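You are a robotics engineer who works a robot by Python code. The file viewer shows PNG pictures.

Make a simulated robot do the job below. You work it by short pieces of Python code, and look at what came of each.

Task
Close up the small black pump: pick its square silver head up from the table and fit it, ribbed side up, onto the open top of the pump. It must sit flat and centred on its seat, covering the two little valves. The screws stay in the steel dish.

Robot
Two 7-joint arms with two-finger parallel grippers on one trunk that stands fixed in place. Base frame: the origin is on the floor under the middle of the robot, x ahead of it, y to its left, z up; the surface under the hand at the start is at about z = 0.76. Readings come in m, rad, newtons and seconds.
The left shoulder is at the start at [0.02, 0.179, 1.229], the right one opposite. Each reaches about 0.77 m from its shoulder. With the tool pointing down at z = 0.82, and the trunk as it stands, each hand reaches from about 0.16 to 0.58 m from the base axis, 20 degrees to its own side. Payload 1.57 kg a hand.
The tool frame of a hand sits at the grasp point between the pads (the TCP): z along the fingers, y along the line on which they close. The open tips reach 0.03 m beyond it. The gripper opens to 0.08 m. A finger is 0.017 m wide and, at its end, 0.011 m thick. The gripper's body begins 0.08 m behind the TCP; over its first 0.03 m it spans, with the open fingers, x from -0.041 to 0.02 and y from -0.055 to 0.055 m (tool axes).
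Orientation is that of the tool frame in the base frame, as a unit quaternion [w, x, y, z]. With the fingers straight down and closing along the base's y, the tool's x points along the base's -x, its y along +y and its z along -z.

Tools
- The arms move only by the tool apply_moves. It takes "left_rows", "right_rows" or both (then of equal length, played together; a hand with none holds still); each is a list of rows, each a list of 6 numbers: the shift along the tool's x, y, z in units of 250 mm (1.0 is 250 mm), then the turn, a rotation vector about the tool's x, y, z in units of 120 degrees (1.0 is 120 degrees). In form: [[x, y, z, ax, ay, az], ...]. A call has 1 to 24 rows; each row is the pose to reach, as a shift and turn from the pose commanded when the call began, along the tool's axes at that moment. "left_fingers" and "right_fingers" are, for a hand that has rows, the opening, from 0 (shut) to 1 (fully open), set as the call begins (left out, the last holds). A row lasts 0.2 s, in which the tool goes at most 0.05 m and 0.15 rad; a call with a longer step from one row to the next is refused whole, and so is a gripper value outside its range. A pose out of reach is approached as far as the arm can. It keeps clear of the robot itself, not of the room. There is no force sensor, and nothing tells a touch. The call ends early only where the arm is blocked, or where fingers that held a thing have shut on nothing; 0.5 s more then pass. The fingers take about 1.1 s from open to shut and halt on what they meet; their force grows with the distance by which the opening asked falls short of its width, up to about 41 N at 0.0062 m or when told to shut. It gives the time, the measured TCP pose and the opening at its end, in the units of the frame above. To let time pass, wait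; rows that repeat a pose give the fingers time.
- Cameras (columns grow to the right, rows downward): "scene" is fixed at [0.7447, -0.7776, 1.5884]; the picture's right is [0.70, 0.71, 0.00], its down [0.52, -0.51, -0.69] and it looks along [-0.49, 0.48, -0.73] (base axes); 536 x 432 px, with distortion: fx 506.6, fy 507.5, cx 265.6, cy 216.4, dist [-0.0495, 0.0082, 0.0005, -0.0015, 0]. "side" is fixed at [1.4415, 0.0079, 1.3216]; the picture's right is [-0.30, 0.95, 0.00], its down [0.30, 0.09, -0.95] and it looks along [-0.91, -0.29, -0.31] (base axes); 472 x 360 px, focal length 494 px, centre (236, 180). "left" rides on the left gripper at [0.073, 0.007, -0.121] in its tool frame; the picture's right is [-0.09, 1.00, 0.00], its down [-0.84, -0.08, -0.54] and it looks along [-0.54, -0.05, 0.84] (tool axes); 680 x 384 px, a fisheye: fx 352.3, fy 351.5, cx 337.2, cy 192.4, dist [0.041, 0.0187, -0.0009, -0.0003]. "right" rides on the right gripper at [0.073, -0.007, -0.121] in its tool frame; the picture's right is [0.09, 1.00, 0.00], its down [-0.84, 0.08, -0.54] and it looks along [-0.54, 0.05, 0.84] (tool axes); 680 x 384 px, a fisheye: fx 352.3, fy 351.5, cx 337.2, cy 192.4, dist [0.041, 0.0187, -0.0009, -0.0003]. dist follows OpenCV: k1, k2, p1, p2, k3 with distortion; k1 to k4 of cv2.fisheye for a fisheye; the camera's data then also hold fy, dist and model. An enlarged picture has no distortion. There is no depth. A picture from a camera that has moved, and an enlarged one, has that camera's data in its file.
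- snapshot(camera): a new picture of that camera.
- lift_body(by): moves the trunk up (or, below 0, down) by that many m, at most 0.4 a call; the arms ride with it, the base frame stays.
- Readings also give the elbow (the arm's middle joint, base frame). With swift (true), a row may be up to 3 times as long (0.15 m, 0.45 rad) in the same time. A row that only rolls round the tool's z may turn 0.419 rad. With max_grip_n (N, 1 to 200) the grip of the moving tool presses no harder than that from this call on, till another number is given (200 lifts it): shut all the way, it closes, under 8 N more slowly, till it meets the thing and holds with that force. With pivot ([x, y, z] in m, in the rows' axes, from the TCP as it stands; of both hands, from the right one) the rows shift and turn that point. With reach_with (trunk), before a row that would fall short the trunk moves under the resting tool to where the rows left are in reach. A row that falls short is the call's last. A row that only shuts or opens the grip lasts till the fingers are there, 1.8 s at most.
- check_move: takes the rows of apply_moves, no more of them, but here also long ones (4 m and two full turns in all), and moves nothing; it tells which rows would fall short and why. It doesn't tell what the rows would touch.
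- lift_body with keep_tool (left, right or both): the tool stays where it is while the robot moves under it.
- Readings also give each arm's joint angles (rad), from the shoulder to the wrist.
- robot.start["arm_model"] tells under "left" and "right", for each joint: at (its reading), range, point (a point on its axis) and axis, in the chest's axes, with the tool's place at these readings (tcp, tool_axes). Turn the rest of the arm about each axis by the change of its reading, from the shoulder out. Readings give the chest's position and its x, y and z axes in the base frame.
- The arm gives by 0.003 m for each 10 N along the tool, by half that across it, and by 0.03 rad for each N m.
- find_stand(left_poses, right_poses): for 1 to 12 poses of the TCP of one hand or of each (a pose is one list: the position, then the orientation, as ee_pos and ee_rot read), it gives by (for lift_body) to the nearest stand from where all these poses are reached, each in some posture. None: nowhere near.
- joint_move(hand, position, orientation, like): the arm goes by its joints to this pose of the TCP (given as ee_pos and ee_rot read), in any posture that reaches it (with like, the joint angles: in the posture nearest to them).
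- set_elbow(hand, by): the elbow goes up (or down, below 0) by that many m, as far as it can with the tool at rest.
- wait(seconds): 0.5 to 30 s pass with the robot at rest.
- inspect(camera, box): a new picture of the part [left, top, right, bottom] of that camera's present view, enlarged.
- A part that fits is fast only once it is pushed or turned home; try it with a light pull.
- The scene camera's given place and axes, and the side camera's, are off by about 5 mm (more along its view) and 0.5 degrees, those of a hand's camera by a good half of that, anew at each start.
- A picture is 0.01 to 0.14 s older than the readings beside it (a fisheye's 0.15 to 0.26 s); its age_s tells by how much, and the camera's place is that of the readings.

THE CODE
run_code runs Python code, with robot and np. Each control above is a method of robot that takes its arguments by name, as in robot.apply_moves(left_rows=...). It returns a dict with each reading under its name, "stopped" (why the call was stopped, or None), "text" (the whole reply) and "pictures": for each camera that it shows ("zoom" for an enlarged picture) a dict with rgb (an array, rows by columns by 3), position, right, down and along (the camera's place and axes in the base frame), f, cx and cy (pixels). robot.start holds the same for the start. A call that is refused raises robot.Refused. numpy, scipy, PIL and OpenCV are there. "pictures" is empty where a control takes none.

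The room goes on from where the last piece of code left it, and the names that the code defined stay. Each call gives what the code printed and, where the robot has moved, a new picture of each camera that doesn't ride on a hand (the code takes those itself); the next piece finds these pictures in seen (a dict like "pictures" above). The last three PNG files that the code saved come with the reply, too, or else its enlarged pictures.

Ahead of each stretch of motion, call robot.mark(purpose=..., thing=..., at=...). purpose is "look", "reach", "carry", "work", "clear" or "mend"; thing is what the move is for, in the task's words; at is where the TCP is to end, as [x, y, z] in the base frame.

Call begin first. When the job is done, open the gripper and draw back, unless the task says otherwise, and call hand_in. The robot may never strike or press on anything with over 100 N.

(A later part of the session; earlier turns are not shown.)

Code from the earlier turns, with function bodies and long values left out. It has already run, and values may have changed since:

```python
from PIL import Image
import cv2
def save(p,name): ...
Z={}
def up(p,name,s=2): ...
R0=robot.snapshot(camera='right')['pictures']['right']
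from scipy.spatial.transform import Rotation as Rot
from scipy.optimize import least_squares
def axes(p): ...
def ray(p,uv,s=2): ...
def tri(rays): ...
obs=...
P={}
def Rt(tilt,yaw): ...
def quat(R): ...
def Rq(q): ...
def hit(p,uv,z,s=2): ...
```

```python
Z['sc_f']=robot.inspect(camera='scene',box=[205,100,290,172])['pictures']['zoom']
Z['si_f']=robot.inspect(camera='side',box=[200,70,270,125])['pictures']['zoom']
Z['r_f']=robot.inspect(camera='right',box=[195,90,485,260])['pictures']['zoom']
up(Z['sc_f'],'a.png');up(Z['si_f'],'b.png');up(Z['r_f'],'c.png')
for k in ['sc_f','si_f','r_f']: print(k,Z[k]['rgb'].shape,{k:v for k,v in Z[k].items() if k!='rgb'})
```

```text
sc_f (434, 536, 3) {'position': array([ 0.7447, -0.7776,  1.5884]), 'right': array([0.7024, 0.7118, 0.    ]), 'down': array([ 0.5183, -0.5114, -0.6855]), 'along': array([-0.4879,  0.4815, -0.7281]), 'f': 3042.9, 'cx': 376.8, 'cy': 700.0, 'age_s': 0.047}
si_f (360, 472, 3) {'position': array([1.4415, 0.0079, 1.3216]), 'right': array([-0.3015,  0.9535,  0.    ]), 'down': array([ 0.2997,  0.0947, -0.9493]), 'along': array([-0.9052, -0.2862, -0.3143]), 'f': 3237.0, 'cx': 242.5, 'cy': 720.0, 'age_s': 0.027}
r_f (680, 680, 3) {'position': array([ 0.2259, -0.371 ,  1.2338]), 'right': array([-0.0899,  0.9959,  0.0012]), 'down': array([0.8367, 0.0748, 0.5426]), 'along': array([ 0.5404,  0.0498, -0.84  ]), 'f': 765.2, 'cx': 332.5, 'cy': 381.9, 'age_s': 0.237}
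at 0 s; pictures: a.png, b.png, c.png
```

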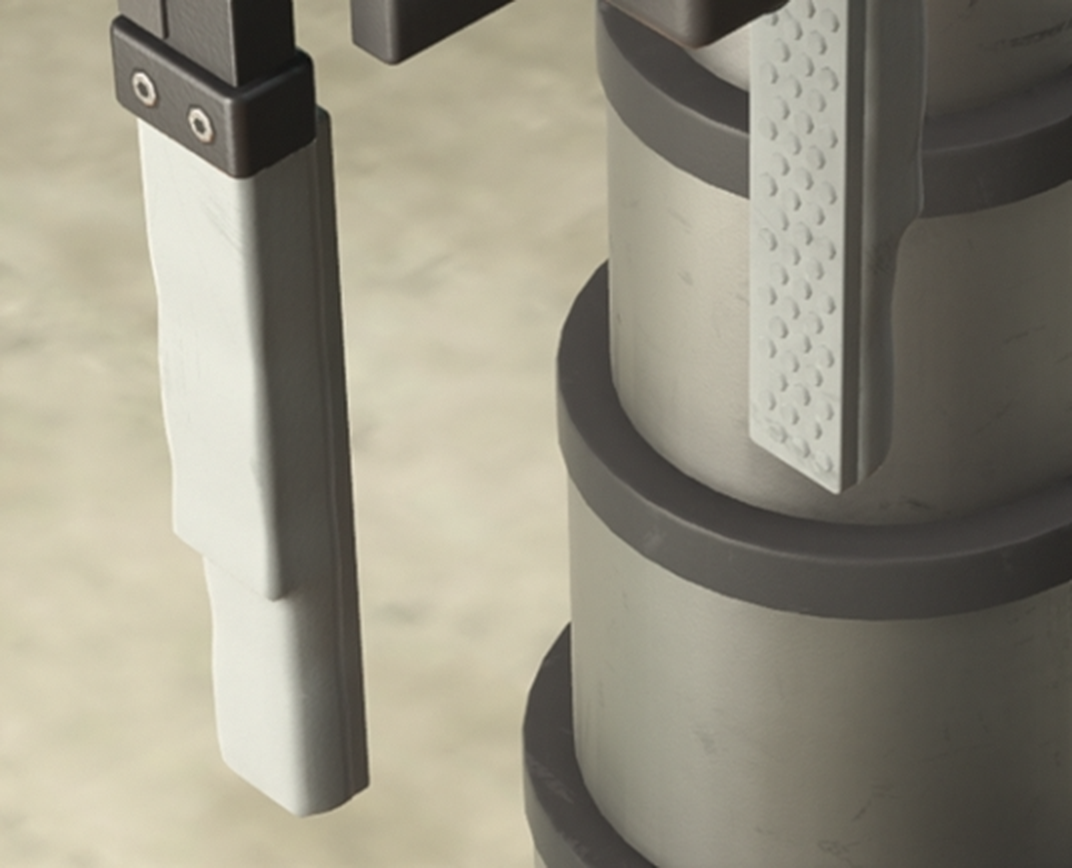

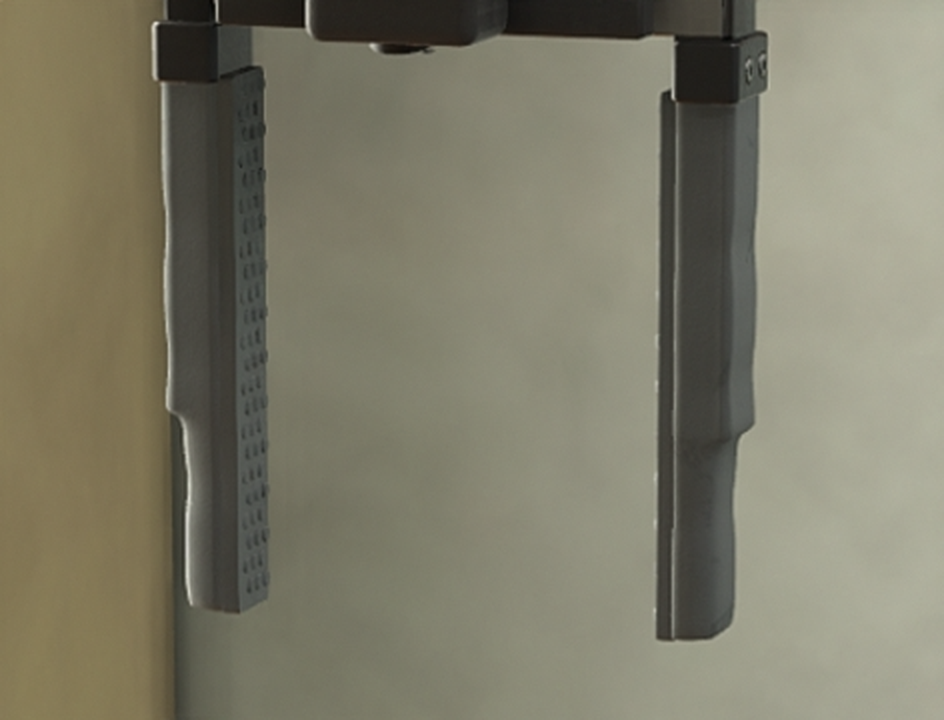

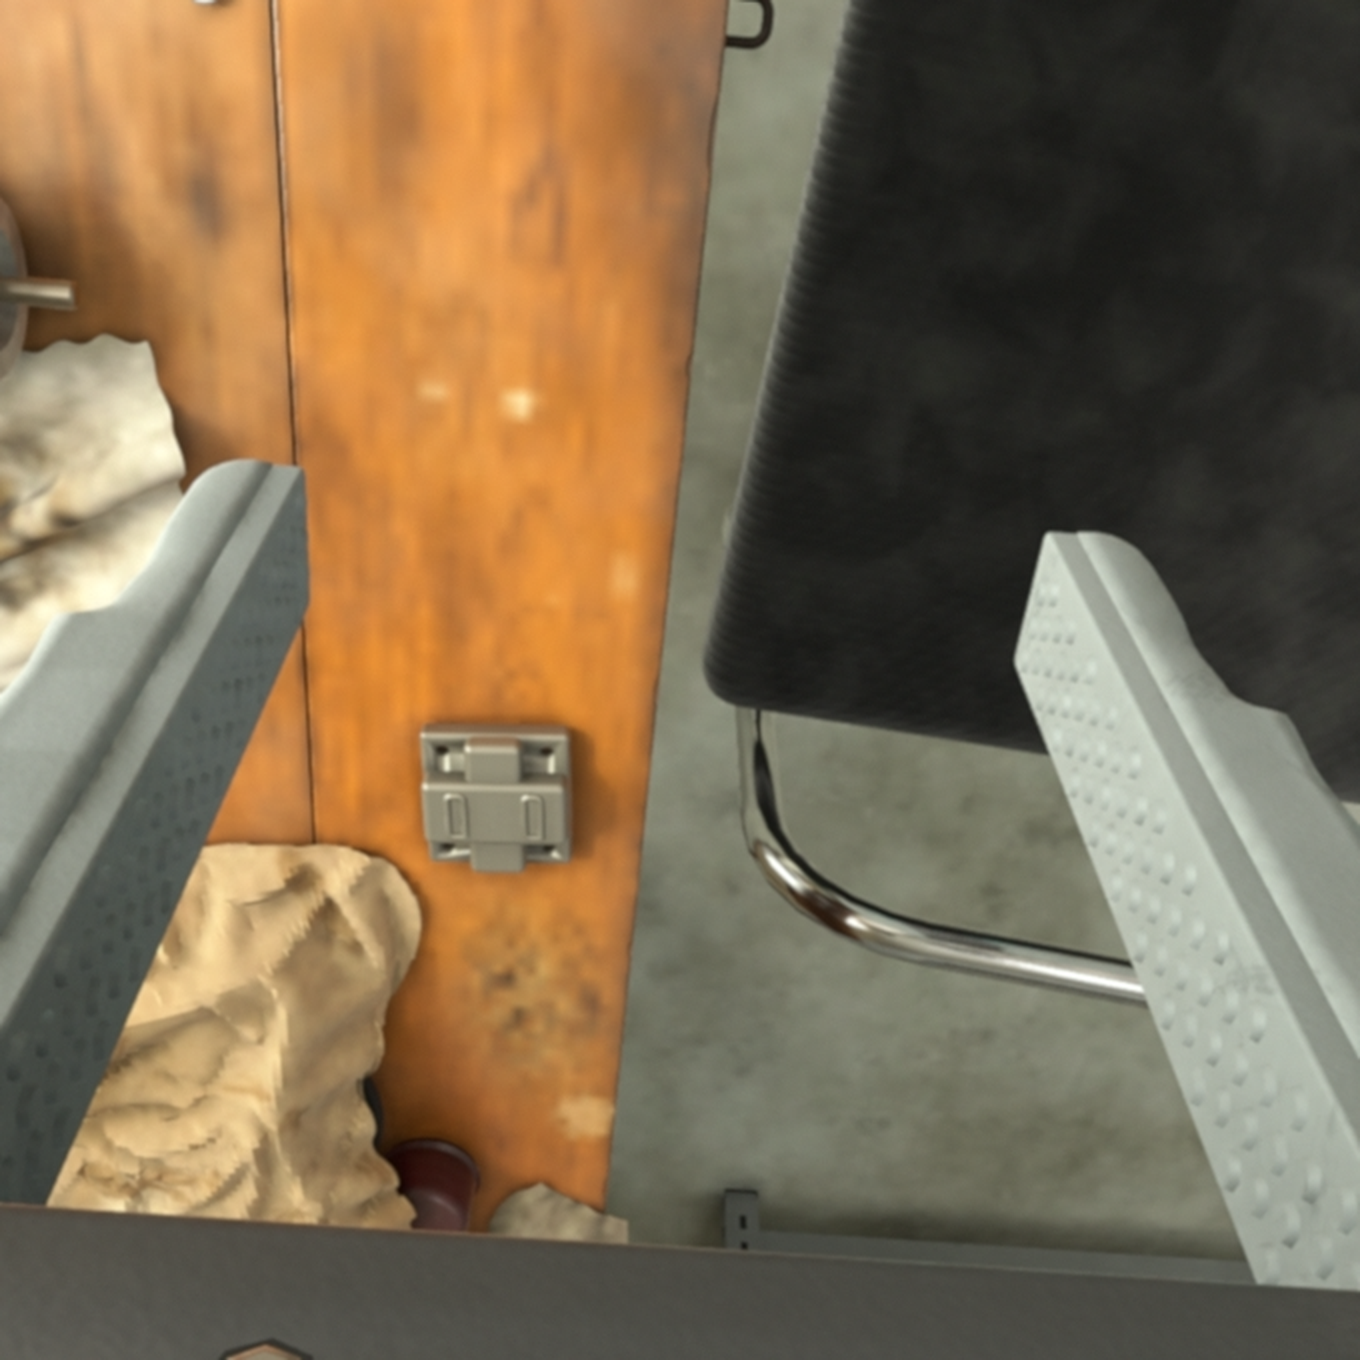

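```python
S0=robot.start
poses={0:(np.array(S0['right_ee_pos']),Rq(S0['right_ee_rot']),S0['right_opening'])}
obs['r_f']=dict(A0=(303,467),B0=(309,606),C0=(1046,533),D0=(1014,662))
obs['sc_f']=dict(B0=(369,785),C0=(750,438),D0=(839,493))
obs['si_f']=dict(B0=(239,613),A0=(267,600),D0=(656,639))
cams=['sc','si','r','l']
def corr(k,C):
    p=Z[k];c=C[k.split('_')[0]];M=axes(p)
    return np.array(p['position'])+M@c[:3], M@Rot.from_rotvec(c[3:]).as_matrix()
def proj(k,X,C,s=2):
    o,M=corr(k,C);p=Z[k];q=(np.array(X)-o)@M
    return (np.stack([p['f']*q[...,0]/q[...,2]+p['cx'],p['f']*q[...,1]/q[...,2]+p['cy']],-1)+.5)*s-.5
def cray(k,uv,C,s=2):
    o,M=corr(k,C);p=Z[k]
    u=(uv[0]+.5)/s-.5; v=(uv[1]+.5)/s-.5
    d=M@np.array([(u-p['cx'])/p['f'],(v-p['cy'])/p['f'],1]); return o,d/np.linalg.norm(d)
def BA(verbose=True):
    names=sorted({n for o in obs.values() for n in o if n[0] not in 'ABCD'})
    X0=[tri([ray(Z[k],o[n]) for k,o in obs.items() if n in o])[0] for n in names]
    def unpack(x):
        return {c:x[6*i:6*i+6] for i,c in enumerate(cams)},x[24:27],dict(zip(names,x[27:].reshape(-1,3)))
    def res(x,show=False):
        C,g,Pn=unpack(x);r=[]
        for c in cams:
            s=1 if c in('sc','si') else .55
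            r+=list(C[c]/(s*np.array([.004,.004,.007,.006,.006,.006])))
        r+=list(g/np.array([.0005,.0006,.0006]))
        for k,o in obs.items():
            for n,uv in o.items():
                if n[0] in 'ABCD':
                    t,R,op=poses[int(n[1:])]
                    X=t+R@np.array([(1 if n[0] in 'AC' else -1)*(.0085+g[0]),(1 if n[0] in 'CD' else -1)*(op/2+g[1]),.03+g[2]])
                else: X=Pn[n]
                e=proj(k,X,C)-uv
                sg=2.5 if k[0]=='s' else max(2.5,Z[k]['f']*2*.0008)
                r+=list(e/sg)
                if show: print(k,n,e.round(1),end='; ')
        return np.array(r)
    sol=least_squares(res,np.r_[np.zeros(27),np.ravel(X0)],x_scale=.001)
    C,g,Pn=unpack(sol.x);sd=np.sqrt(np.diag(np.linalg.inv(sol.jac.T@sol.jac)))
    if verbose:
        res(sol.x,True);print('\ncost',sol.cost,'g',g)
        for c in cams:print(c,C[c])
        for i,n in enumerate(names):print(n,Pn[n],sd[27+3*i:30+3*i])
    return C,g,Pn
C,g,P=BA()
def rect(t):
    Q=np.array([P[t+str(i)] for i in range(4)]);ex=(Q[2]+Q[3]-Q[0]-Q[1])/2;ey=(Q[1]+Q[2]-Q[0]-Q[3])/2
    print(t,Q.mean(0),'ex',ex,'ey',ey,'yaw',np.degrees(np.arctan2(ex[1],ex[0])),np.degrees(np.arctan2(-ey[0],ey[1])))
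    return Q.mean(0)
hc=rect('h');pc=rect('p')
```

```text
r_h h0 [-0.6  0.2]; r_h h1 [1.  0.4]; r_h h2 [ 1.3 -1.6]; r_h h3 [-1.4 -0.2]; l_h h0 [-0.  -0.8]; l_h h1 [0.1 0.5]; l_h h2 [-0.  -0.6]; l_h h3 [-0.7  1.1]; sc_h h0 [ 0.3 -0. ]; sc_h h1 [-0.6  0.2]; sc_h h2 [ 0.9 -0.7]; sc_h h3 [ 0.  -0.1]; si_h h3 [0.7 0.4]; si_h h2 [-1.4 -0.1]; r_p p0 [-1.6  0.6]; r_p p1 [-0.7  0.5]; r_p p2 [-1.   0.9]; r_p p3 [-0.3  0.2]; r_p v0 [ 0.9 -0.6]; r_p v1 [-0.5 -0.5]; r_p k [2.4 0.1]; sc_p p0 [0.2 0.7]; sc_p p1 [-0.1 -0.1]; sc_p p2 [-0.2 -0. ]; sc_p p3 [-0.   0.7]; sc_p v0 [ 0.  -0.2]; sc_p v1 [ 0.5 -0.3]; sc_p k [-1.  -1.1]; si_p p0 [1.9 0.4]; si_p p1 [0.6 0.5]; si_p p2 [1.  0.7]; si_p p3 [ 1.2 -0.3]; si_p v0 [-1.  -0.5]; si_p v1 [-0.5  0.2]; si_p k [-2.3 -0.2]; r_f A0 [0.1 1.3]; r_f B0 [-0.6 -1.4]; r_f C0 [ 0.3 -0.6]; r_f D0 [0.3 0.5]; sc_f B0 [ 1.1 -0.4]; sc_f C0 [-0.6 -0.2]; sc_f D0 [-0.5  1.7]; si_f B0 [-0.2  0. ]; si_f A0 [ 1. -3.]; si_f D0 [-1.   1.4]; 
cost 11.672302566280564 g [-0.0002  0.001   0.0001]
sc [ 0.0036  0.0027  0.0103 -0.0034  0.0021 -0.0054]
si [-0.0038  0.0015 -0.0012 -0.002  -0.0007 -0.0034]
r [-0.0004  0.0008 -0.0052 -0.0002 -0.0018 -0.0027]
l [-0.0018  0.0005 -0.0033 -0.0006 -0.0033 -0.0006]
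h0 [ 0.5279 -0.426   0.7686] [0.0012 0.0009 0.0017]
h1 [ 0.5252 -0.388   0.7684] [0.0012 0.0009 0.0016]
h2 [ 0.5682 -0.3848  0.7688] [0.0013 0.0009 0.0016]
h3 [ 0.5711 -0.4229  0.7686] [0.0014 0.001  0.0016]
k [ 0.3209 -0.6405  0.8509] [0.0008 0.0013 0.0014]
p0 [ 0.3457 -0.6745  0.8482] [0.0008 0.0015 0.0015]
p1 [ 0.3456 -0.6365  0.8481] [0.0008 0.0013 0.0014]
p2 [ 0.3886 -0.6366  0.8483] [0.0008 0.0013 0.0014]
p3 [ 0.3886 -0.6746  0.8483] [0.0009 0.0015 0.0015]
v0 [ 0.356  -0.6554  0.8478] [0.0008 0.0014 0.0014]
v1 [ 0.3779 -0.6556  0.8476] [0.0008 0.0014 0.0014]
h [ 0.5481 -0.4054  0.7686] ex [0.0431 0.0031 0.0002] ey [-0.0028  0.0381 -0.    ] yaw 4.179112915646749 4.209809243386
p [ 0.3671 -0.6555  0.8482] ex [ 0.043  -0.0001  0.0002] ey [-0.0001  0.038  -0.0001] yaw -0.13025222801931877 0.1459234200564651
at 0 s; pictures: none, as the robot has not moved
```

```python
def boxlines(c,R,hx,hy,z0,z1):
    V=[np.array(c)+R@np.array([sx*hx,sy*hy,z]) for z in (z0,z1) for sx,sy in((-1,-1),(-1,1),(1,1),(1,-1))]
    return [(V[i],V[(i+1)%4]) for i in range(4)]+[(V[4+i],V[4+(i+1)%4]) for i in range(4)]+[(V[i],V[i+4]) for i in range(4)]
def overlay(k,sets,name):
    im=np.array(Image.fromarray(Z[k]['rgb']).resize((Z[k]['rgb'].shape[1]*2,Z[k]['rgb'].shape[0]*2),Image.LANCZOS))
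    for ls,col in sets:
        for a_,b_ in ls:
            u=proj(k,a_,C);v=proj(k,b_,C)
            cv2.line(im,tuple((u*16).round().astype(int).tolist()),tuple((v*16).round().astype(int).tolist()),col,1,cv2.LINE_AA,4)
    Image.fromarray(im).save(name)
Rz=lambda d:Rot.from_euler('z',d,degrees=True).as_matrix()
sets=[(boxlines(hc,Rz(4.2),.029,.0265,-.008,0),(0,255,0)),(boxlines(hc,Rz(4.2),.0135,.0255,0,.011),(0,0,255))]
overlay('si_h',sets,'a.png');overlay('r_h',sets,'b.png')
overlay('si_p',[(boxlines(pc,Rz(0),.029,.0265,-.01,0),(0,255,0))],'c.png')
```

```text
at 0 s; pictures: a.png, b.png, c.png
```

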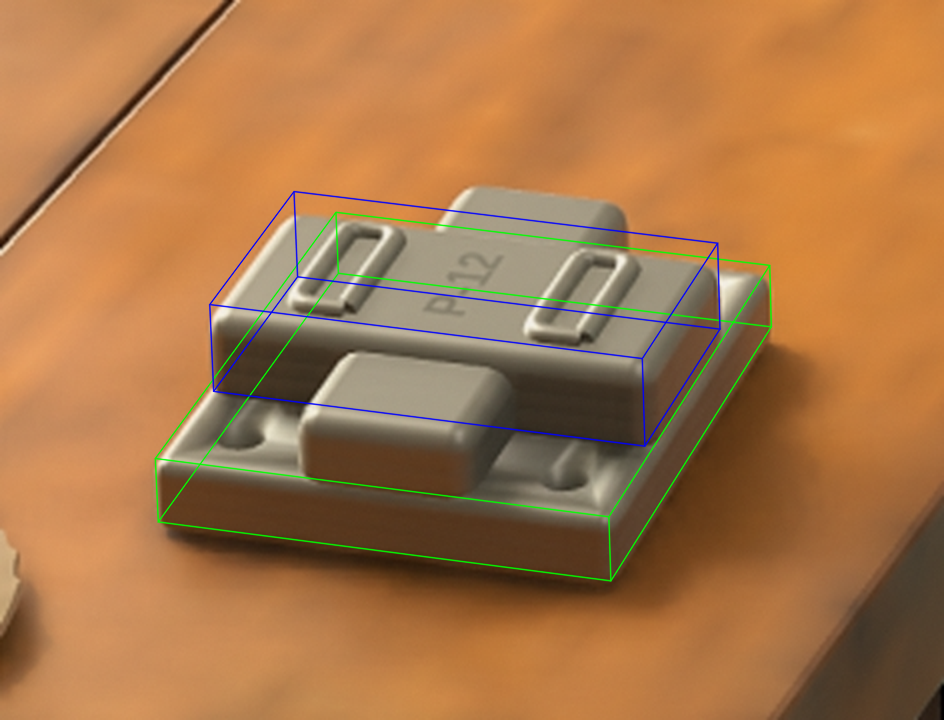

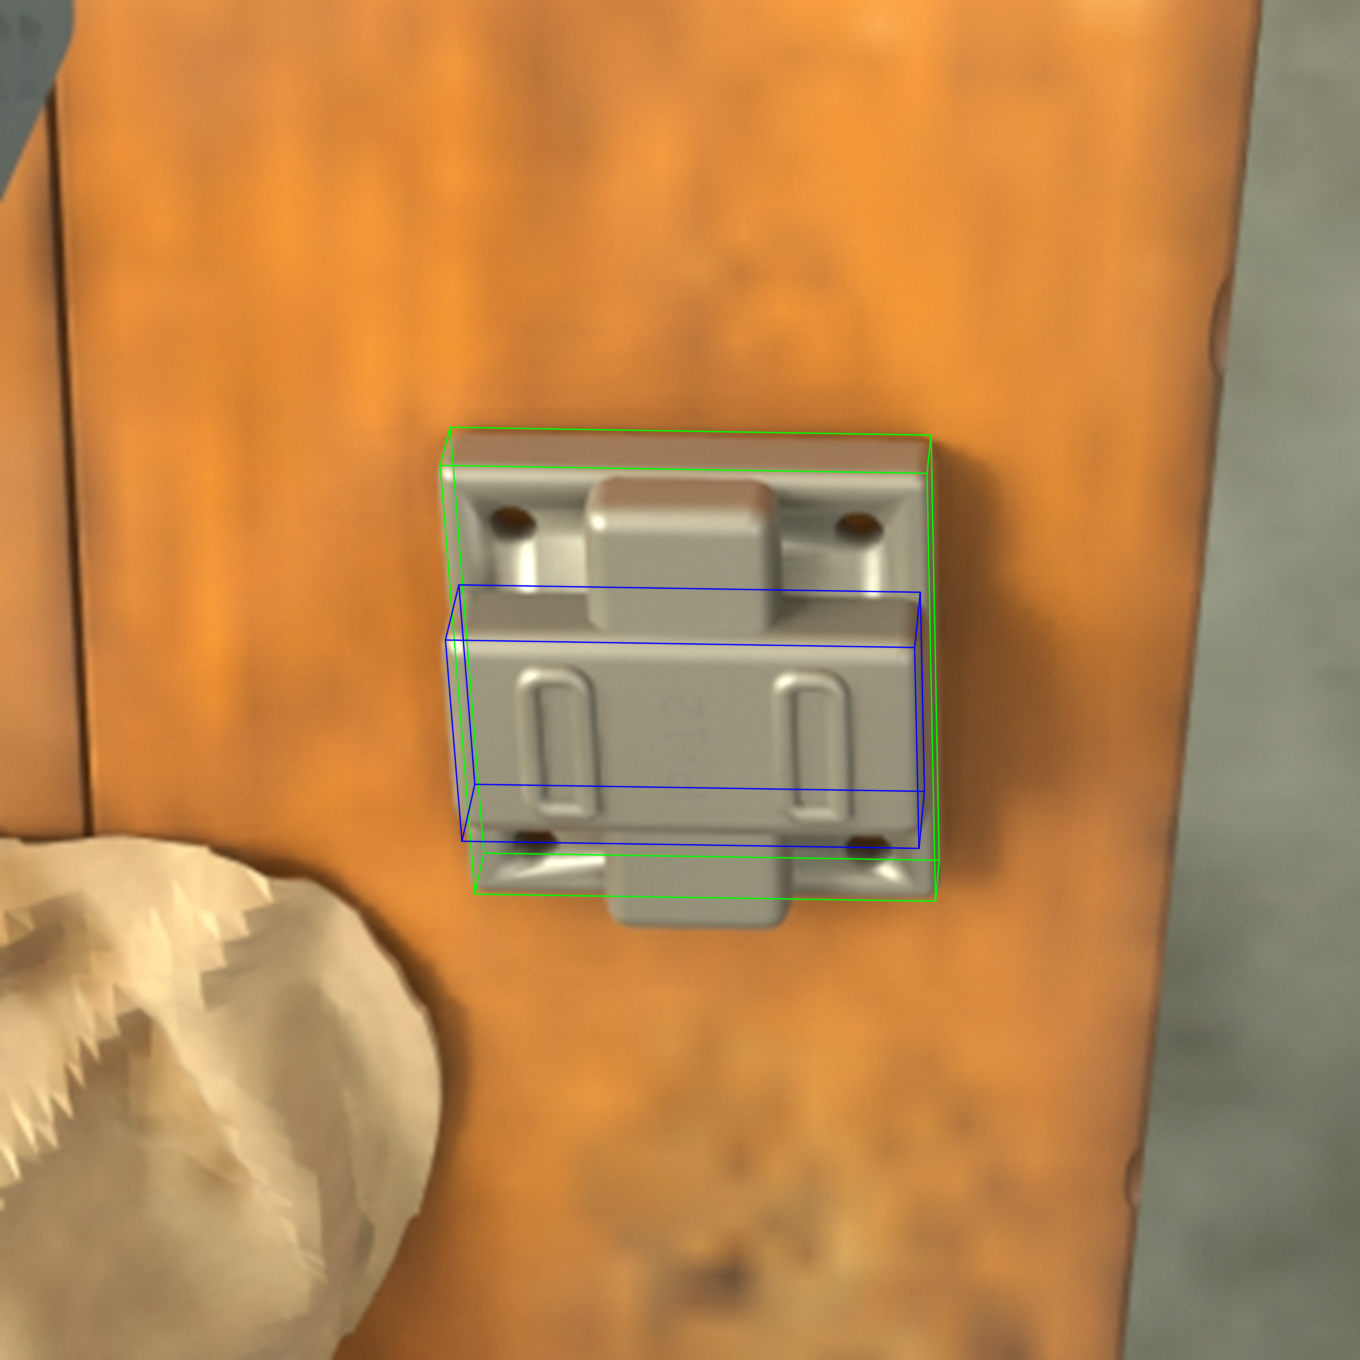

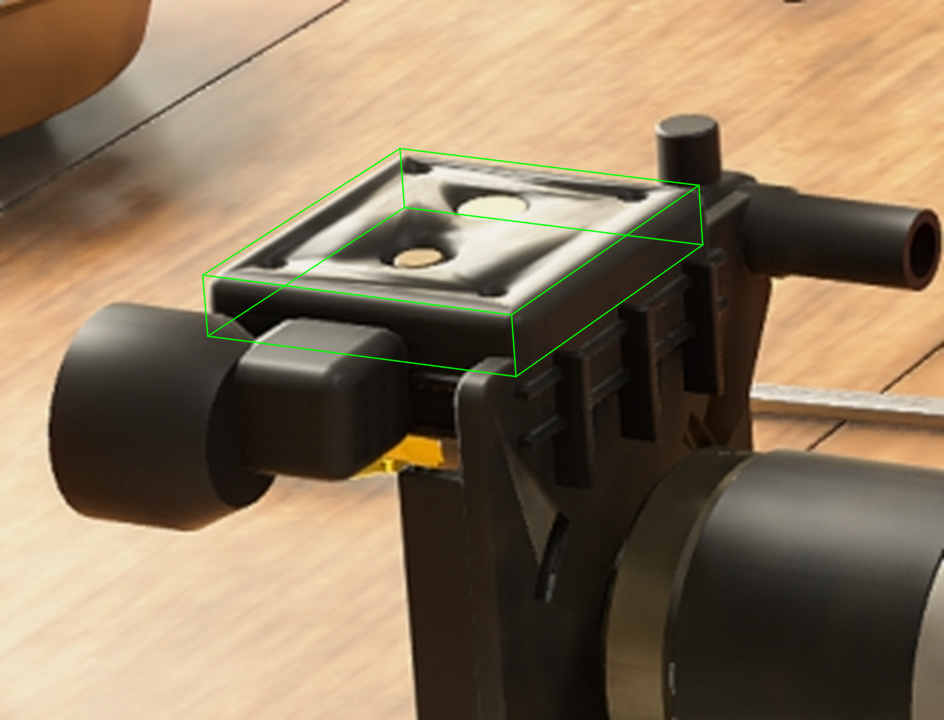

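```python
def fray(p,uv):
    K=np.array([[p['f'],0,p['cx']],[0,p.get('fy',p['f']),p['cy']],[0,0,1.]])
    pt=np.array([[uv]],float)
    if p.get('model')=='fisheye': n=cv2.fisheye.undistortPoints(pt,K,np.array(p['dist']))[0,0]
    else: n=cv2.undistortPoints(pt,K,np.array(p.get('dist',np.zeros(5))))[0,0]
    d=axes(p)@np.r_[n,1];return np.array(p['position']),d/np.linalg.norm(d)
sc0=S0['pictures']['scene'];si0=S0['pictures']['side']
Xb,e=tri([fray(sc0,(399,212)),fray(R0,(586,72))]);print('backrest low corner',Xb,e)
o,d=fray(sc0,(429,111));print('backrest top',o+d*(Xb[0]-o[0])/d[0])
print('bottle neck',tri([fray(si0,(17,135)),fray(R0,(2,328))]))
```

```text
backrest low corner [0.3006 0.1978 0.5423] [np.float64(1.0), np.float64(1.0)]
backrest top [0.3006 0.2127 0.8828]
bottle neck (array([ 0.5762, -0.7667,  1.07  ]), [np.float64(5.2), np.float64(5.2)])
at 0 s; pictures: none, as the robot has not moved
```

```python
from scipy.spatial.transform import Slerp
TILT=30
def cur(r): return np.array(r['right_ee_pos']),Rq(r['right_ee_rot'])
def rows_from(p0,R0_,ps,Rs):
    return [[*map(float,R0_.T@(p-p0)/.25),*map(float,Rot.from_matrix(R0_.T@R).as_rotvec()/np.radians(120))] for p,R in zip(ps,Rs)]
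def bez(ctrl,Ra,Rb,n,rot_end=1.0):
    from math import comb
    ctrl=np.array(ctrl);m=len(ctrl)-1;t=np.linspace(0,1,400)
    B=sum(comb(m,i)*((1-t)**(m-i)*t**i)[:,None]*ctrl[i] for i in range(m+1))
    L=np.r_[0,np.cumsum(np.linalg.norm(np.diff(B,axis=0),axis=1))]
    u=np.arange(1,n+1)/n;s=.5-.5*np.cos(np.pi*u)
    ps=np.stack([np.interp(s*L[-1],L,B[:,j]) for j in range(3)],1)
    Rs=Slerp([0,1],Rot.from_matrix([Ra,Rb]))(np.clip(s/rot_end,0,1)).as_matrix()
    return ps,Rs
Rg=Rt(TILT,4.2)
def grasp_tcp(hc):
    T=hc+Rz(4.2)@np.array([.005,0,-.008+.002+.00425]);return T-.03*Rg[:,2]
pg=grasp_tcp(hc);pre=pg+np.array([-.010,-.0007,.042]);print(pg,pre)
robot.mark(purpose='reach',thing='square silver pump head',at=pg.tolist())
r=robot.lift_body(by=-0.16);print(r['text'])
p0,Ra=cur(r)
ps,Rs=bez([p0,pre+np.array([-.03,-.002,.08]),pre],Ra,Rg,10)
rows=rows_from(p0,Ra,ps,Rs)
Rp=Rt(TILT,0);pp=pc+np.array([0,0,.008])+Rz(-4.2)@(pg-hc)
print(robot.check_move(right_rows=rows+rows_from(p0,Ra,[pg,pg+[0,0,.1],pp+[0,0,.04],pp],[Rg,Rg,Rp,Rp]))['text'])
```

```text
[ 0.5381 -0.4062  0.7928] [ 0.5281 -0.4069  0.8348]
time: 2.5
left_ee_pos: [0.3975, -0.0509, 1.0102]
left_ee_rot: [0.001, 0.001, 1.0, -0.001]
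left_opening: 0.0801
left_joint angles: [1.682, 0.096, -1.189, 1.386, 1.614, -1.976, 1.319]
left_elbow: [0.3087, 0.1806, 1.112]
right_ee_pos: [0.3004, -0.3642, 0.953]
right_ee_rot: [0.0, 0.001, 1.0, 0.0]
right_opening: 0.0798
right_joint angles: [0.028, 1.847, 0.112, 2.016, 1.878, -1.576, 0.457]
right_elbow: [0.0442, -0.4623, 1.1529]
trunk travel left (down, up): [-0.122, 0.448]
chest position: [-0.0014, 0.0004, 1.0698]
chest axes: [[1.0, 0.0, 0.0], [0.0, 1.0, 0.0], [0.0, 0.0, 1.0]]
every row is in reach
at 3 s; pictures: scene, side
```

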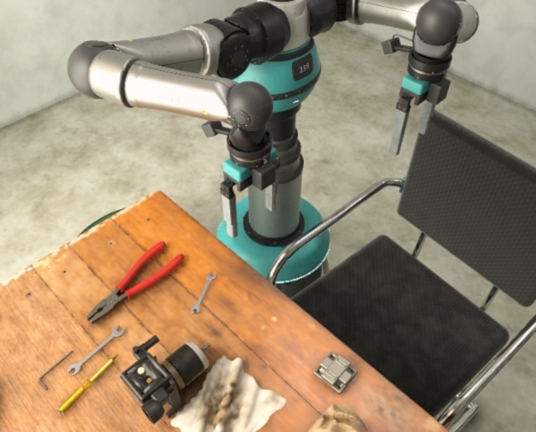

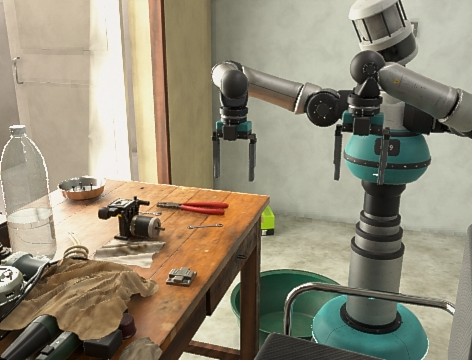

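```python
def fproj(p,X):
    q=(np.array(X)-p['position'])@axes(p)
    K=np.array([[p['f'],0,p['cx']],[0,p.get('fy',p['f']),p['cy']],[0,0,1.]])
    if p.get('model')=='fisheye': return cv2.fisheye.projectPoints(q.reshape(1,1,3),np.zeros(3),np.zeros(3),K,np.array(p['dist']))[0].ravel()
    return cv2.projectPoints(q.reshape(1,1,3),np.zeros(3),np.zeros(3),K,np.array(p.get('dist',np.zeros(5))))[0].ravel()
def zoom(cam,X,hw,hh=None):
    p=robot.snapshot(camera=cam)['pictures'][cam];u,v=fproj(p,X);H,W=p['rgb'].shape[:2];hh=hh or hw
    return robot.inspect(camera=cam,box=[int(max(0,u-hw)),int(max(0,v-hh)),int(min(W,u+hw)),int(min(H,v+hh))])['pictures']['zoom']
Z['r_h1']=zoom('right',hc,35)
try: Z['r_p1']=zoom('right',pc,35)
except Exception as e: print(e)
r=robot.apply_moves(right_rows=rows);print(r['text'])
poses[2]=(*cur(r),r['right_opening'])
print(cur(r)[0]-pre,Rot.from_matrix(cur(r)[1]@Rg.T).as_rotvec())
Z['r_h2']=robot.inspect(camera='right',box=[215,10,465,200])['pictures']['zoom']
Z['sc_h2']=zoom('scene',hc+[0,0,.025],42,34)
Z['si_h2']=zoom('side',hc+[0,0,.025],39,30)
up(Z['r_h2'],'a.png');up(Z['sc_h2'],'b.png');up(Z['si_h2'],'c.png')
```

```text
time: 4.9
left_ee_pos: [0.3975, -0.0511, 1.0093]
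left_ee_rot: [0.001, 0.0, 1.0, -0.001]
left_opening: 0.0801
left_joint angles: [1.682, 0.096, -1.19, 1.388, 1.613, -1.974, 1.319]
left_elbow: [0.3082, 0.1813, 1.1121]
right_ee_pos: [0.5281, -0.4074, 0.8325]
right_ee_rot: [0.258, -0.035, 0.966, 0.012]
right_opening: 0.0798
right_joint angles: [-1.063, 2.131, 0.555, 1.368, 1.953, -0.569, 0.068]
right_elbow: [0.178, -0.4167, 1.1327]
right joints allow a turn about the tool's z of: [3.491, -3.142]
trunk travel left (down, up): [-0.122, 0.448]
chest position: [-0.0014, 0.0003, 1.0697]
chest axes: [[1.0, 0.0, 0.0], [0.0, 1.0, 0.0001], [0.0, -0.0001, 1.0]]
[-0.     -0.0005 -0.0023] [0.005  0.0018 0.0005]
at 5 s; pictures: scene, side, a.png, b.png, c.png
```

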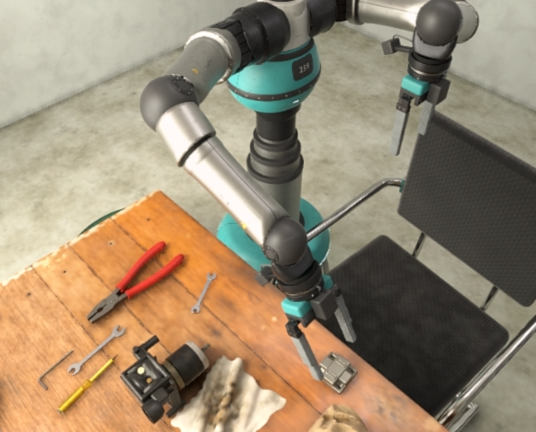

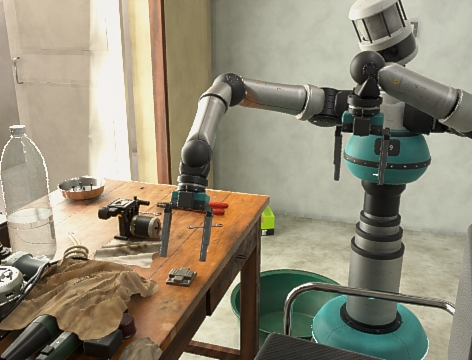

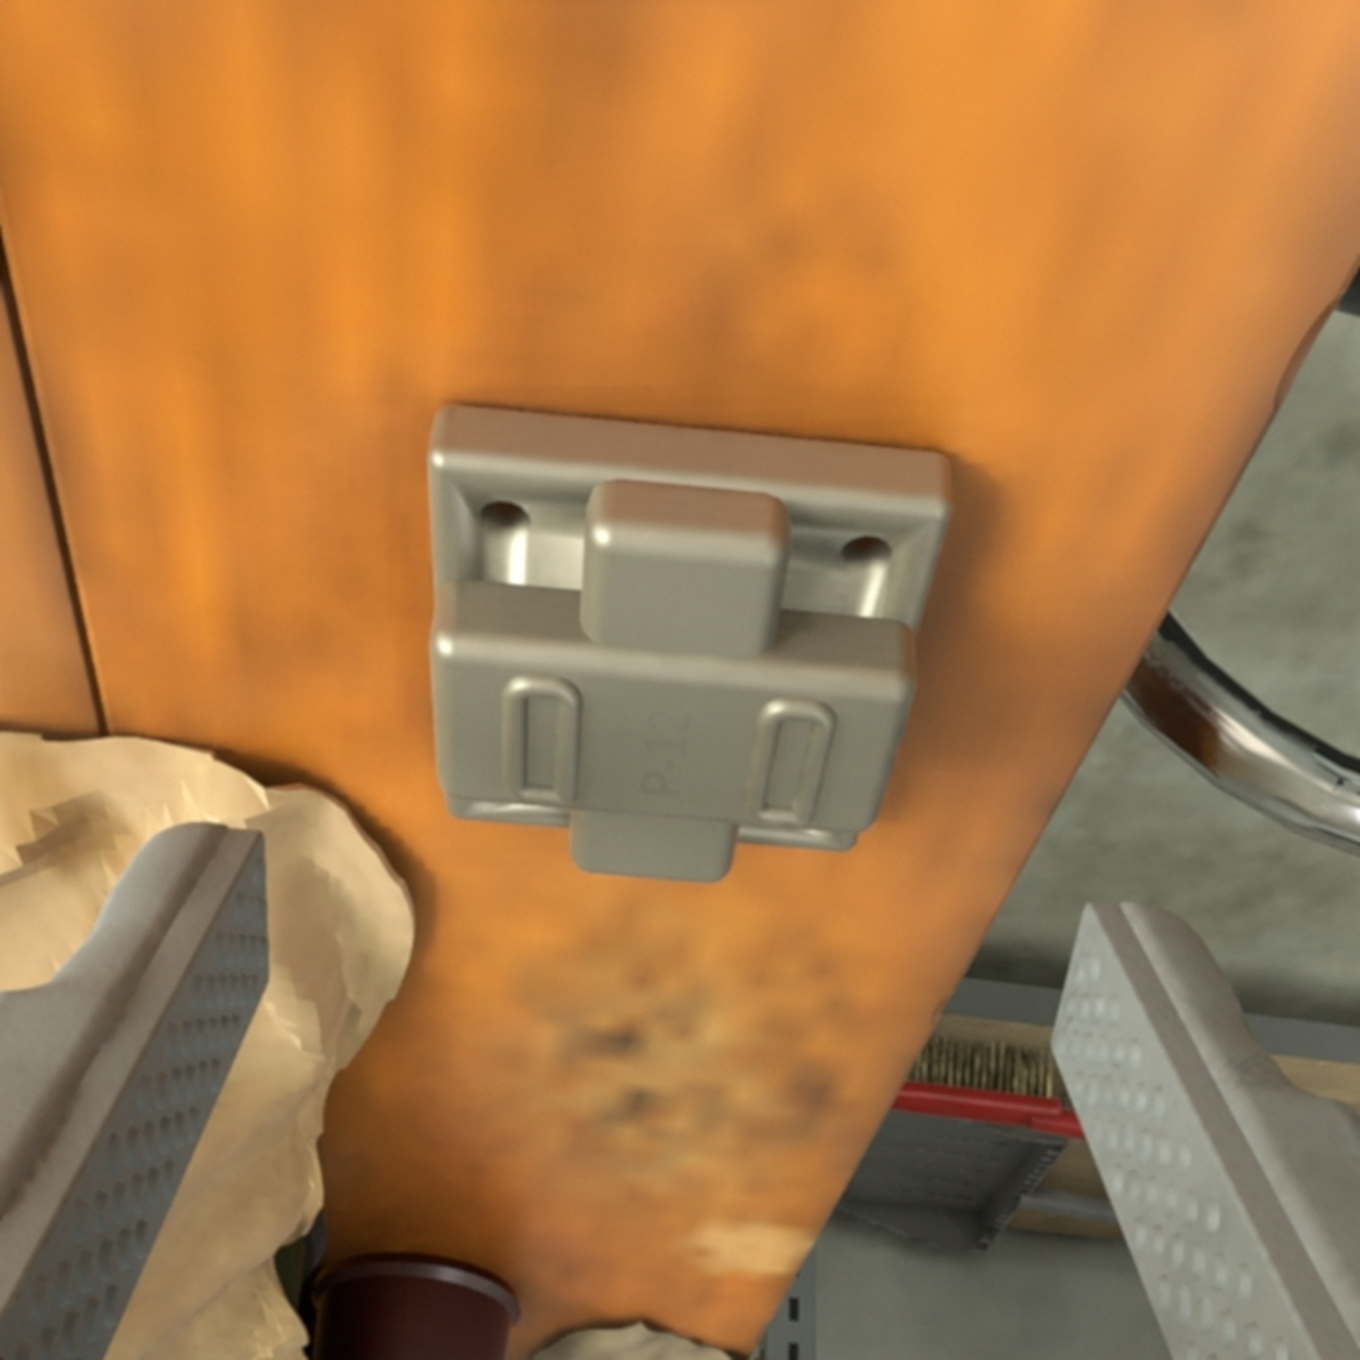

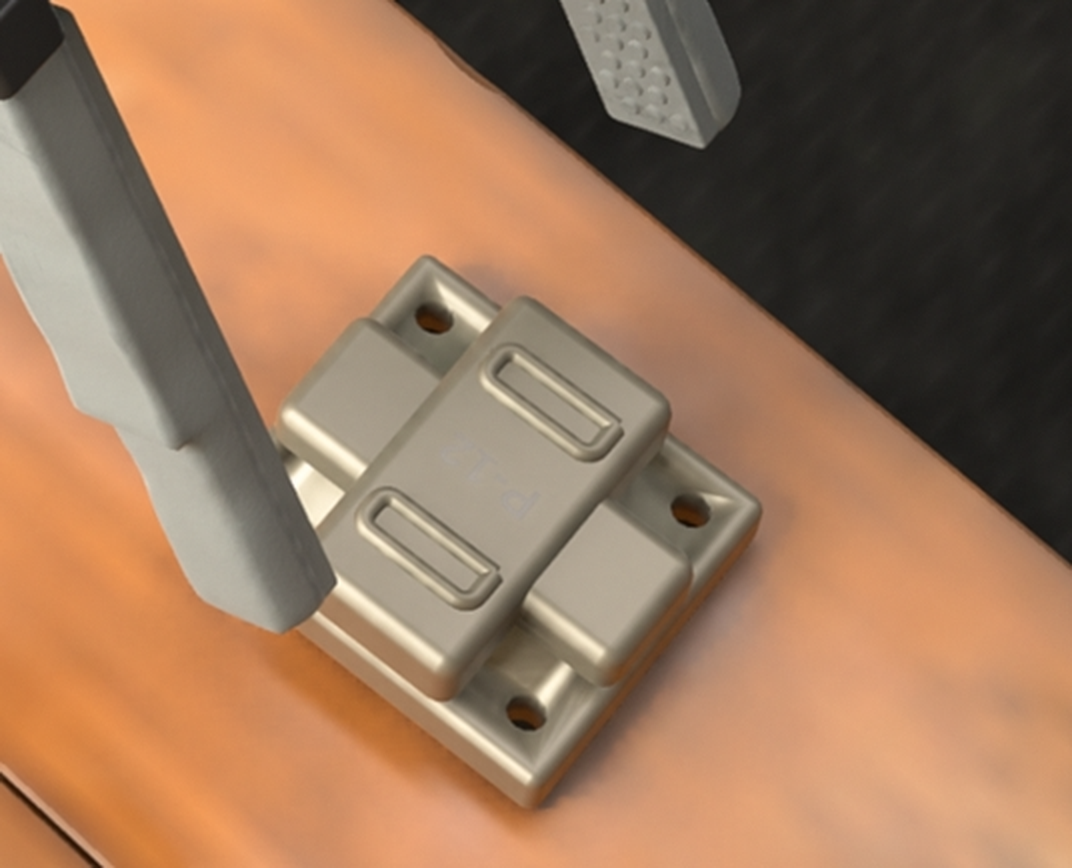

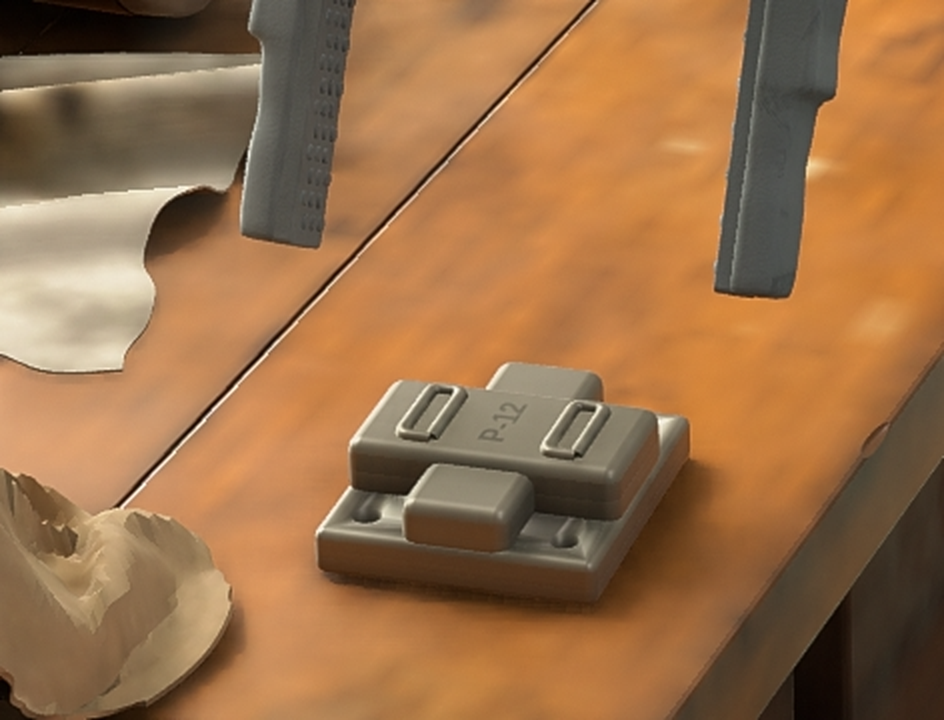

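```python
obs['r_h2']=dict(h0=(505,516),h1=(867,550),A2=(262,832),B2=(269,980),C2=(1088,903),D2=(1051,1043))
obs['sc_h2']=dict(h1=(433,318),h2=(691,511),h3=(526,713),B2=(336,580),C2=(611,117),D2=(703,149))
obs['si_h2']=dict(h3=(368,514),h2=(566,539),A2=(320,248),C2=(715,292))
for k in ['r_h2','sc_h2','si_h2']:
    for n,uv in obs[k].items():
        if n in P: print(k,n,proj(k,P[n],C)-uv)
C,g,P=BA();hc=rect('h');pc=rect('p')
```

```text
r_h2 h0 [10.1235 30.5723]
r_h2 h1 [12.2849 30.1681]
sc_h2 h1 [-0.6358  0.3776]
sc_h2 h2 [-1.1713 -1.3593]
sc_h2 h3 [-0.4136  0.7259]
si_h2 h3 [-0.9323 -0.9982]
si_h2 h2 [-0.0972 -1.8832]
r_h h0 [ 0.2 -1. ]; r_h h1 [ 1.6 -0.5]; r_h h2 [6.2 0. ]; r_h h3 [3.  2.4]; l_h h0 [-0.3 -1.7]; l_h h1 [-1.   0.5]; l_h h2 [ 0.9 -0.3]; l_h h3 [-0.1  1.5]; sc_h h0 [-1.9  1.5]; sc_h h1 [-1.9  1.6]; sc_h h2 [ 0.7 -2. ]; sc_h h3 [-0.8 -1.9]; si_h h3 [-1.   1.9]; si_h h2 [-4.4  2.1]; r_p p0 [-2.5 -0.2]; r_p p1 [-1.8 -0.6]; r_p p2 [-1.5  1.2]; r_p p3 [-0.8  0.9]; r_p v0 [ 0.  -1.2]; r_p v1 [-1.1 -0.4]; r_p k [ 1.1 -1.7]; sc_p p0 [1.1 1. ]; sc_p p1 [1.1 0.2]; sc_p p2 [-0.2 -0.2]; sc_p p3 [-0.3  0.6]; sc_p v0 [0.8 0. ]; sc_p v1 [ 0.7 -0.3]; sc_p k [ 0.9 -0.5]; si_p p0 [2.  0.3]; si_p p1 [0.5 0.4]; si_p p2 [1.2 1.1]; si_p p3 [1.6 0.2]; si_p v0 [-0.9 -0.5]; si_p v1 [-0.3  0.5]; si_p k [-2.5 -0.6]; r_f A0 [ 1.4 -4.5]; r_f B0 [ 0.9 -8.5]; r_f C0 [ 3.4 -8.2]; r_f D0 [ 4.2 -8. ]; sc_f B0 [ 0.9 -2.6]; sc_f C0 [ 0.1 -1.1]; sc_f D0 [-1.8 -0.5]; si_f B0 [0.1 0.3]; si_f A0 [ 0.7 -2.6]; si_f D0 [-3.1  2. ]; r_h2 h0 [1.6 1.7]; r_h2 h1 [3.2 2. ]; r_h2 A2 [0.4 5.8]; r_h2 B2 [-0.9  5.4]; r_h2 C2 [-8.3  5.9]; r_h2 D2 [-5.4  7.1]; sc_h2 h1 [-1.9  1.8]; sc_h2 h2 [-1.3 -2.6]; sc_h2 h3 [-1.2 -0.9]; sc_h2 B2 [2.7 3.4]; sc_h2 C2 [0.5 1.3]; sc_h2 D2 [1.3 1.4]; si_h2 h3 [-2.  -0.1]; si_h2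 h2 [-1.9 -0.6]; si_h2 A2 [-3.5 -5.3]; si_h2 C2 [16.2 -2.3]; 
cost 92.12463376198542 g [-0.0004  0.001   0.0004]
sc [ 0.0077  0.0027  0.0069 -0.0045 -0.0033 -0.0037]
si [-0.0032 -0.0013 -0.0082 -0.0051 -0.0009 -0.0037]
r [-0.0004  0.0023 -0.0044  0.0047 -0.0038 -0.0002]
l [-0.0015  0.     -0.0036  0.0001 -0.0028 -0.0004]
h0 [ 0.528  -0.4273  0.7655] [0.0004 0.0002 0.0006]
h1 [ 0.5254 -0.3891  0.7654] [0.0004 0.0002 0.0006]
h2 [ 0.5685 -0.3855  0.7661] [0.0004 0.0002 0.0006]
h3 [ 0.5714 -0.4238  0.7659] [0.0004 0.0002 0.0006]
k [ 0.3202 -0.6424  0.8486] [0.0004 0.0004 0.0009]
p0 [ 0.345  -0.6767  0.8458] [0.0005 0.0004 0.0009]
p1 [ 0.345  -0.6384  0.8458] [0.0004 0.0004 0.0008]
p2 [ 0.3882 -0.6385  0.8461] [0.0004 0.0003 0.0008]
p3 [ 0.3883 -0.6767  0.846 ] [0.0005 0.0004 0.0008]
v0 [ 0.3555 -0.6575  0.8455] [0.0004 0.0004 0.0008]
v1 [ 0.3775 -0.6576  0.8452] [0.0005 0.0004 0.0008]
h [ 0.5483 -0.4064  0.7657] ex [0.0432 0.0035 0.0005] ey [-0.0028  0.0382  0.    ] yaw 4.659183491663701 4.152317019666347
p [ 0.3666 -0.6576  0.8459] ex [ 0.0432 -0.0001  0.0002] ey [-0.      0.0383  0.    ] yaw -0.09467489722752039 0.06618058057854494
at 5 s; pictures: none, as the robot has not moved
```

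```python
for k,i in [('r_f',0),('r_h2',2)]:
    t,R,op=poses[i];p=Z[k];print(k,R.T@(p['position']-t),p['f'],p['cx'],p['cy'],p['age_s']);print((R.T@axes(p)).T)
    for n,uv in obs[k].items():
        if n[0] in 'ABCD': print(n,((uv[0]+.5)/2-.5-p['cx'])/p['f'],((uv[1]+.5)/2-.5-p['cy'])/p['f'])
q=robot.inspect(camera='right',box=[215,10,465,200]);print(q.keys(),q['text']);Z['r_h2b']=q['pictures']['zoom']
print({k:v for k,v in Z['r_h2'].items() if k!='rgb'});print({k:v for k,v in Z['r_h2b'].items() if k!='rgb'})
up(Z['r_h2b'],'a.png');up(Z['r_h1'],'b.png');up(Z['r_p1'],'c.png')
```

```text
r_f [ 0.0725 -0.0067 -0.1215] 765.2 332.5 381.9 0.237
[[ 0.0899  0.996  -0.0012]
 [-0.8366  0.0748 -0.5426]
 [-0.5403  0.0498  0.84  ]]
A0 -0.23686617877679036 -0.19426293779404072
B0 -0.23294563512807107 -0.10343700993204387
C0 0.24862780972294823 -0.15113695765812857
D0 0.22771824359644535 -0.06684526921066385
r_h2 [ 0.0742 -0.006  -0.1225] 848.4 331.5 579.4 0.227
[[ 0.0924  0.9957  0.002 ]
 [-0.837   0.0787 -0.5414]
 [-0.5393  0.0484  0.8407]]
A2 -0.23662187647336164 -0.19289250353606788
B2 -0.2324964639321075 -0.10566949552098065
C2 0.25017680339462517 -0.15104903347477602
D2 0.22837105139085337 -0.06854078264969352
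dict_keys(['stopped', 'text', '2.41 times; it has an f, cx and cy of its own', 'pictures']) 2.41 times; it has an f, cx and cy of its own
{'position': array([ 0.4035, -0.423 ,  0.9016]), 'right': array([-0.1523,  0.9874, -0.0427]), 'down': array([0.4488, 0.1076, 0.8872]), 'along': array([ 0.8805,  0.116 , -0.4594]), 'f': 848.4, 'cx': 331.5, 'cy': 579.4, 'age_s': 0.227}
{'position': array([ 0.4035, -0.423 ,  0.9016]), 'right': array([-0.1523,  0.9874, -0.0427]), 'down': array([0.4488, 0.1076, 0.8872]), 'along': array([ 0.8805,  0.116 , -0.4594]), 'f': 848.4, 'cx': 331.5, 'cy': 579.4, 'age_s': 0.227}
at 5 s; pictures: a.png, b.png, c.png
```

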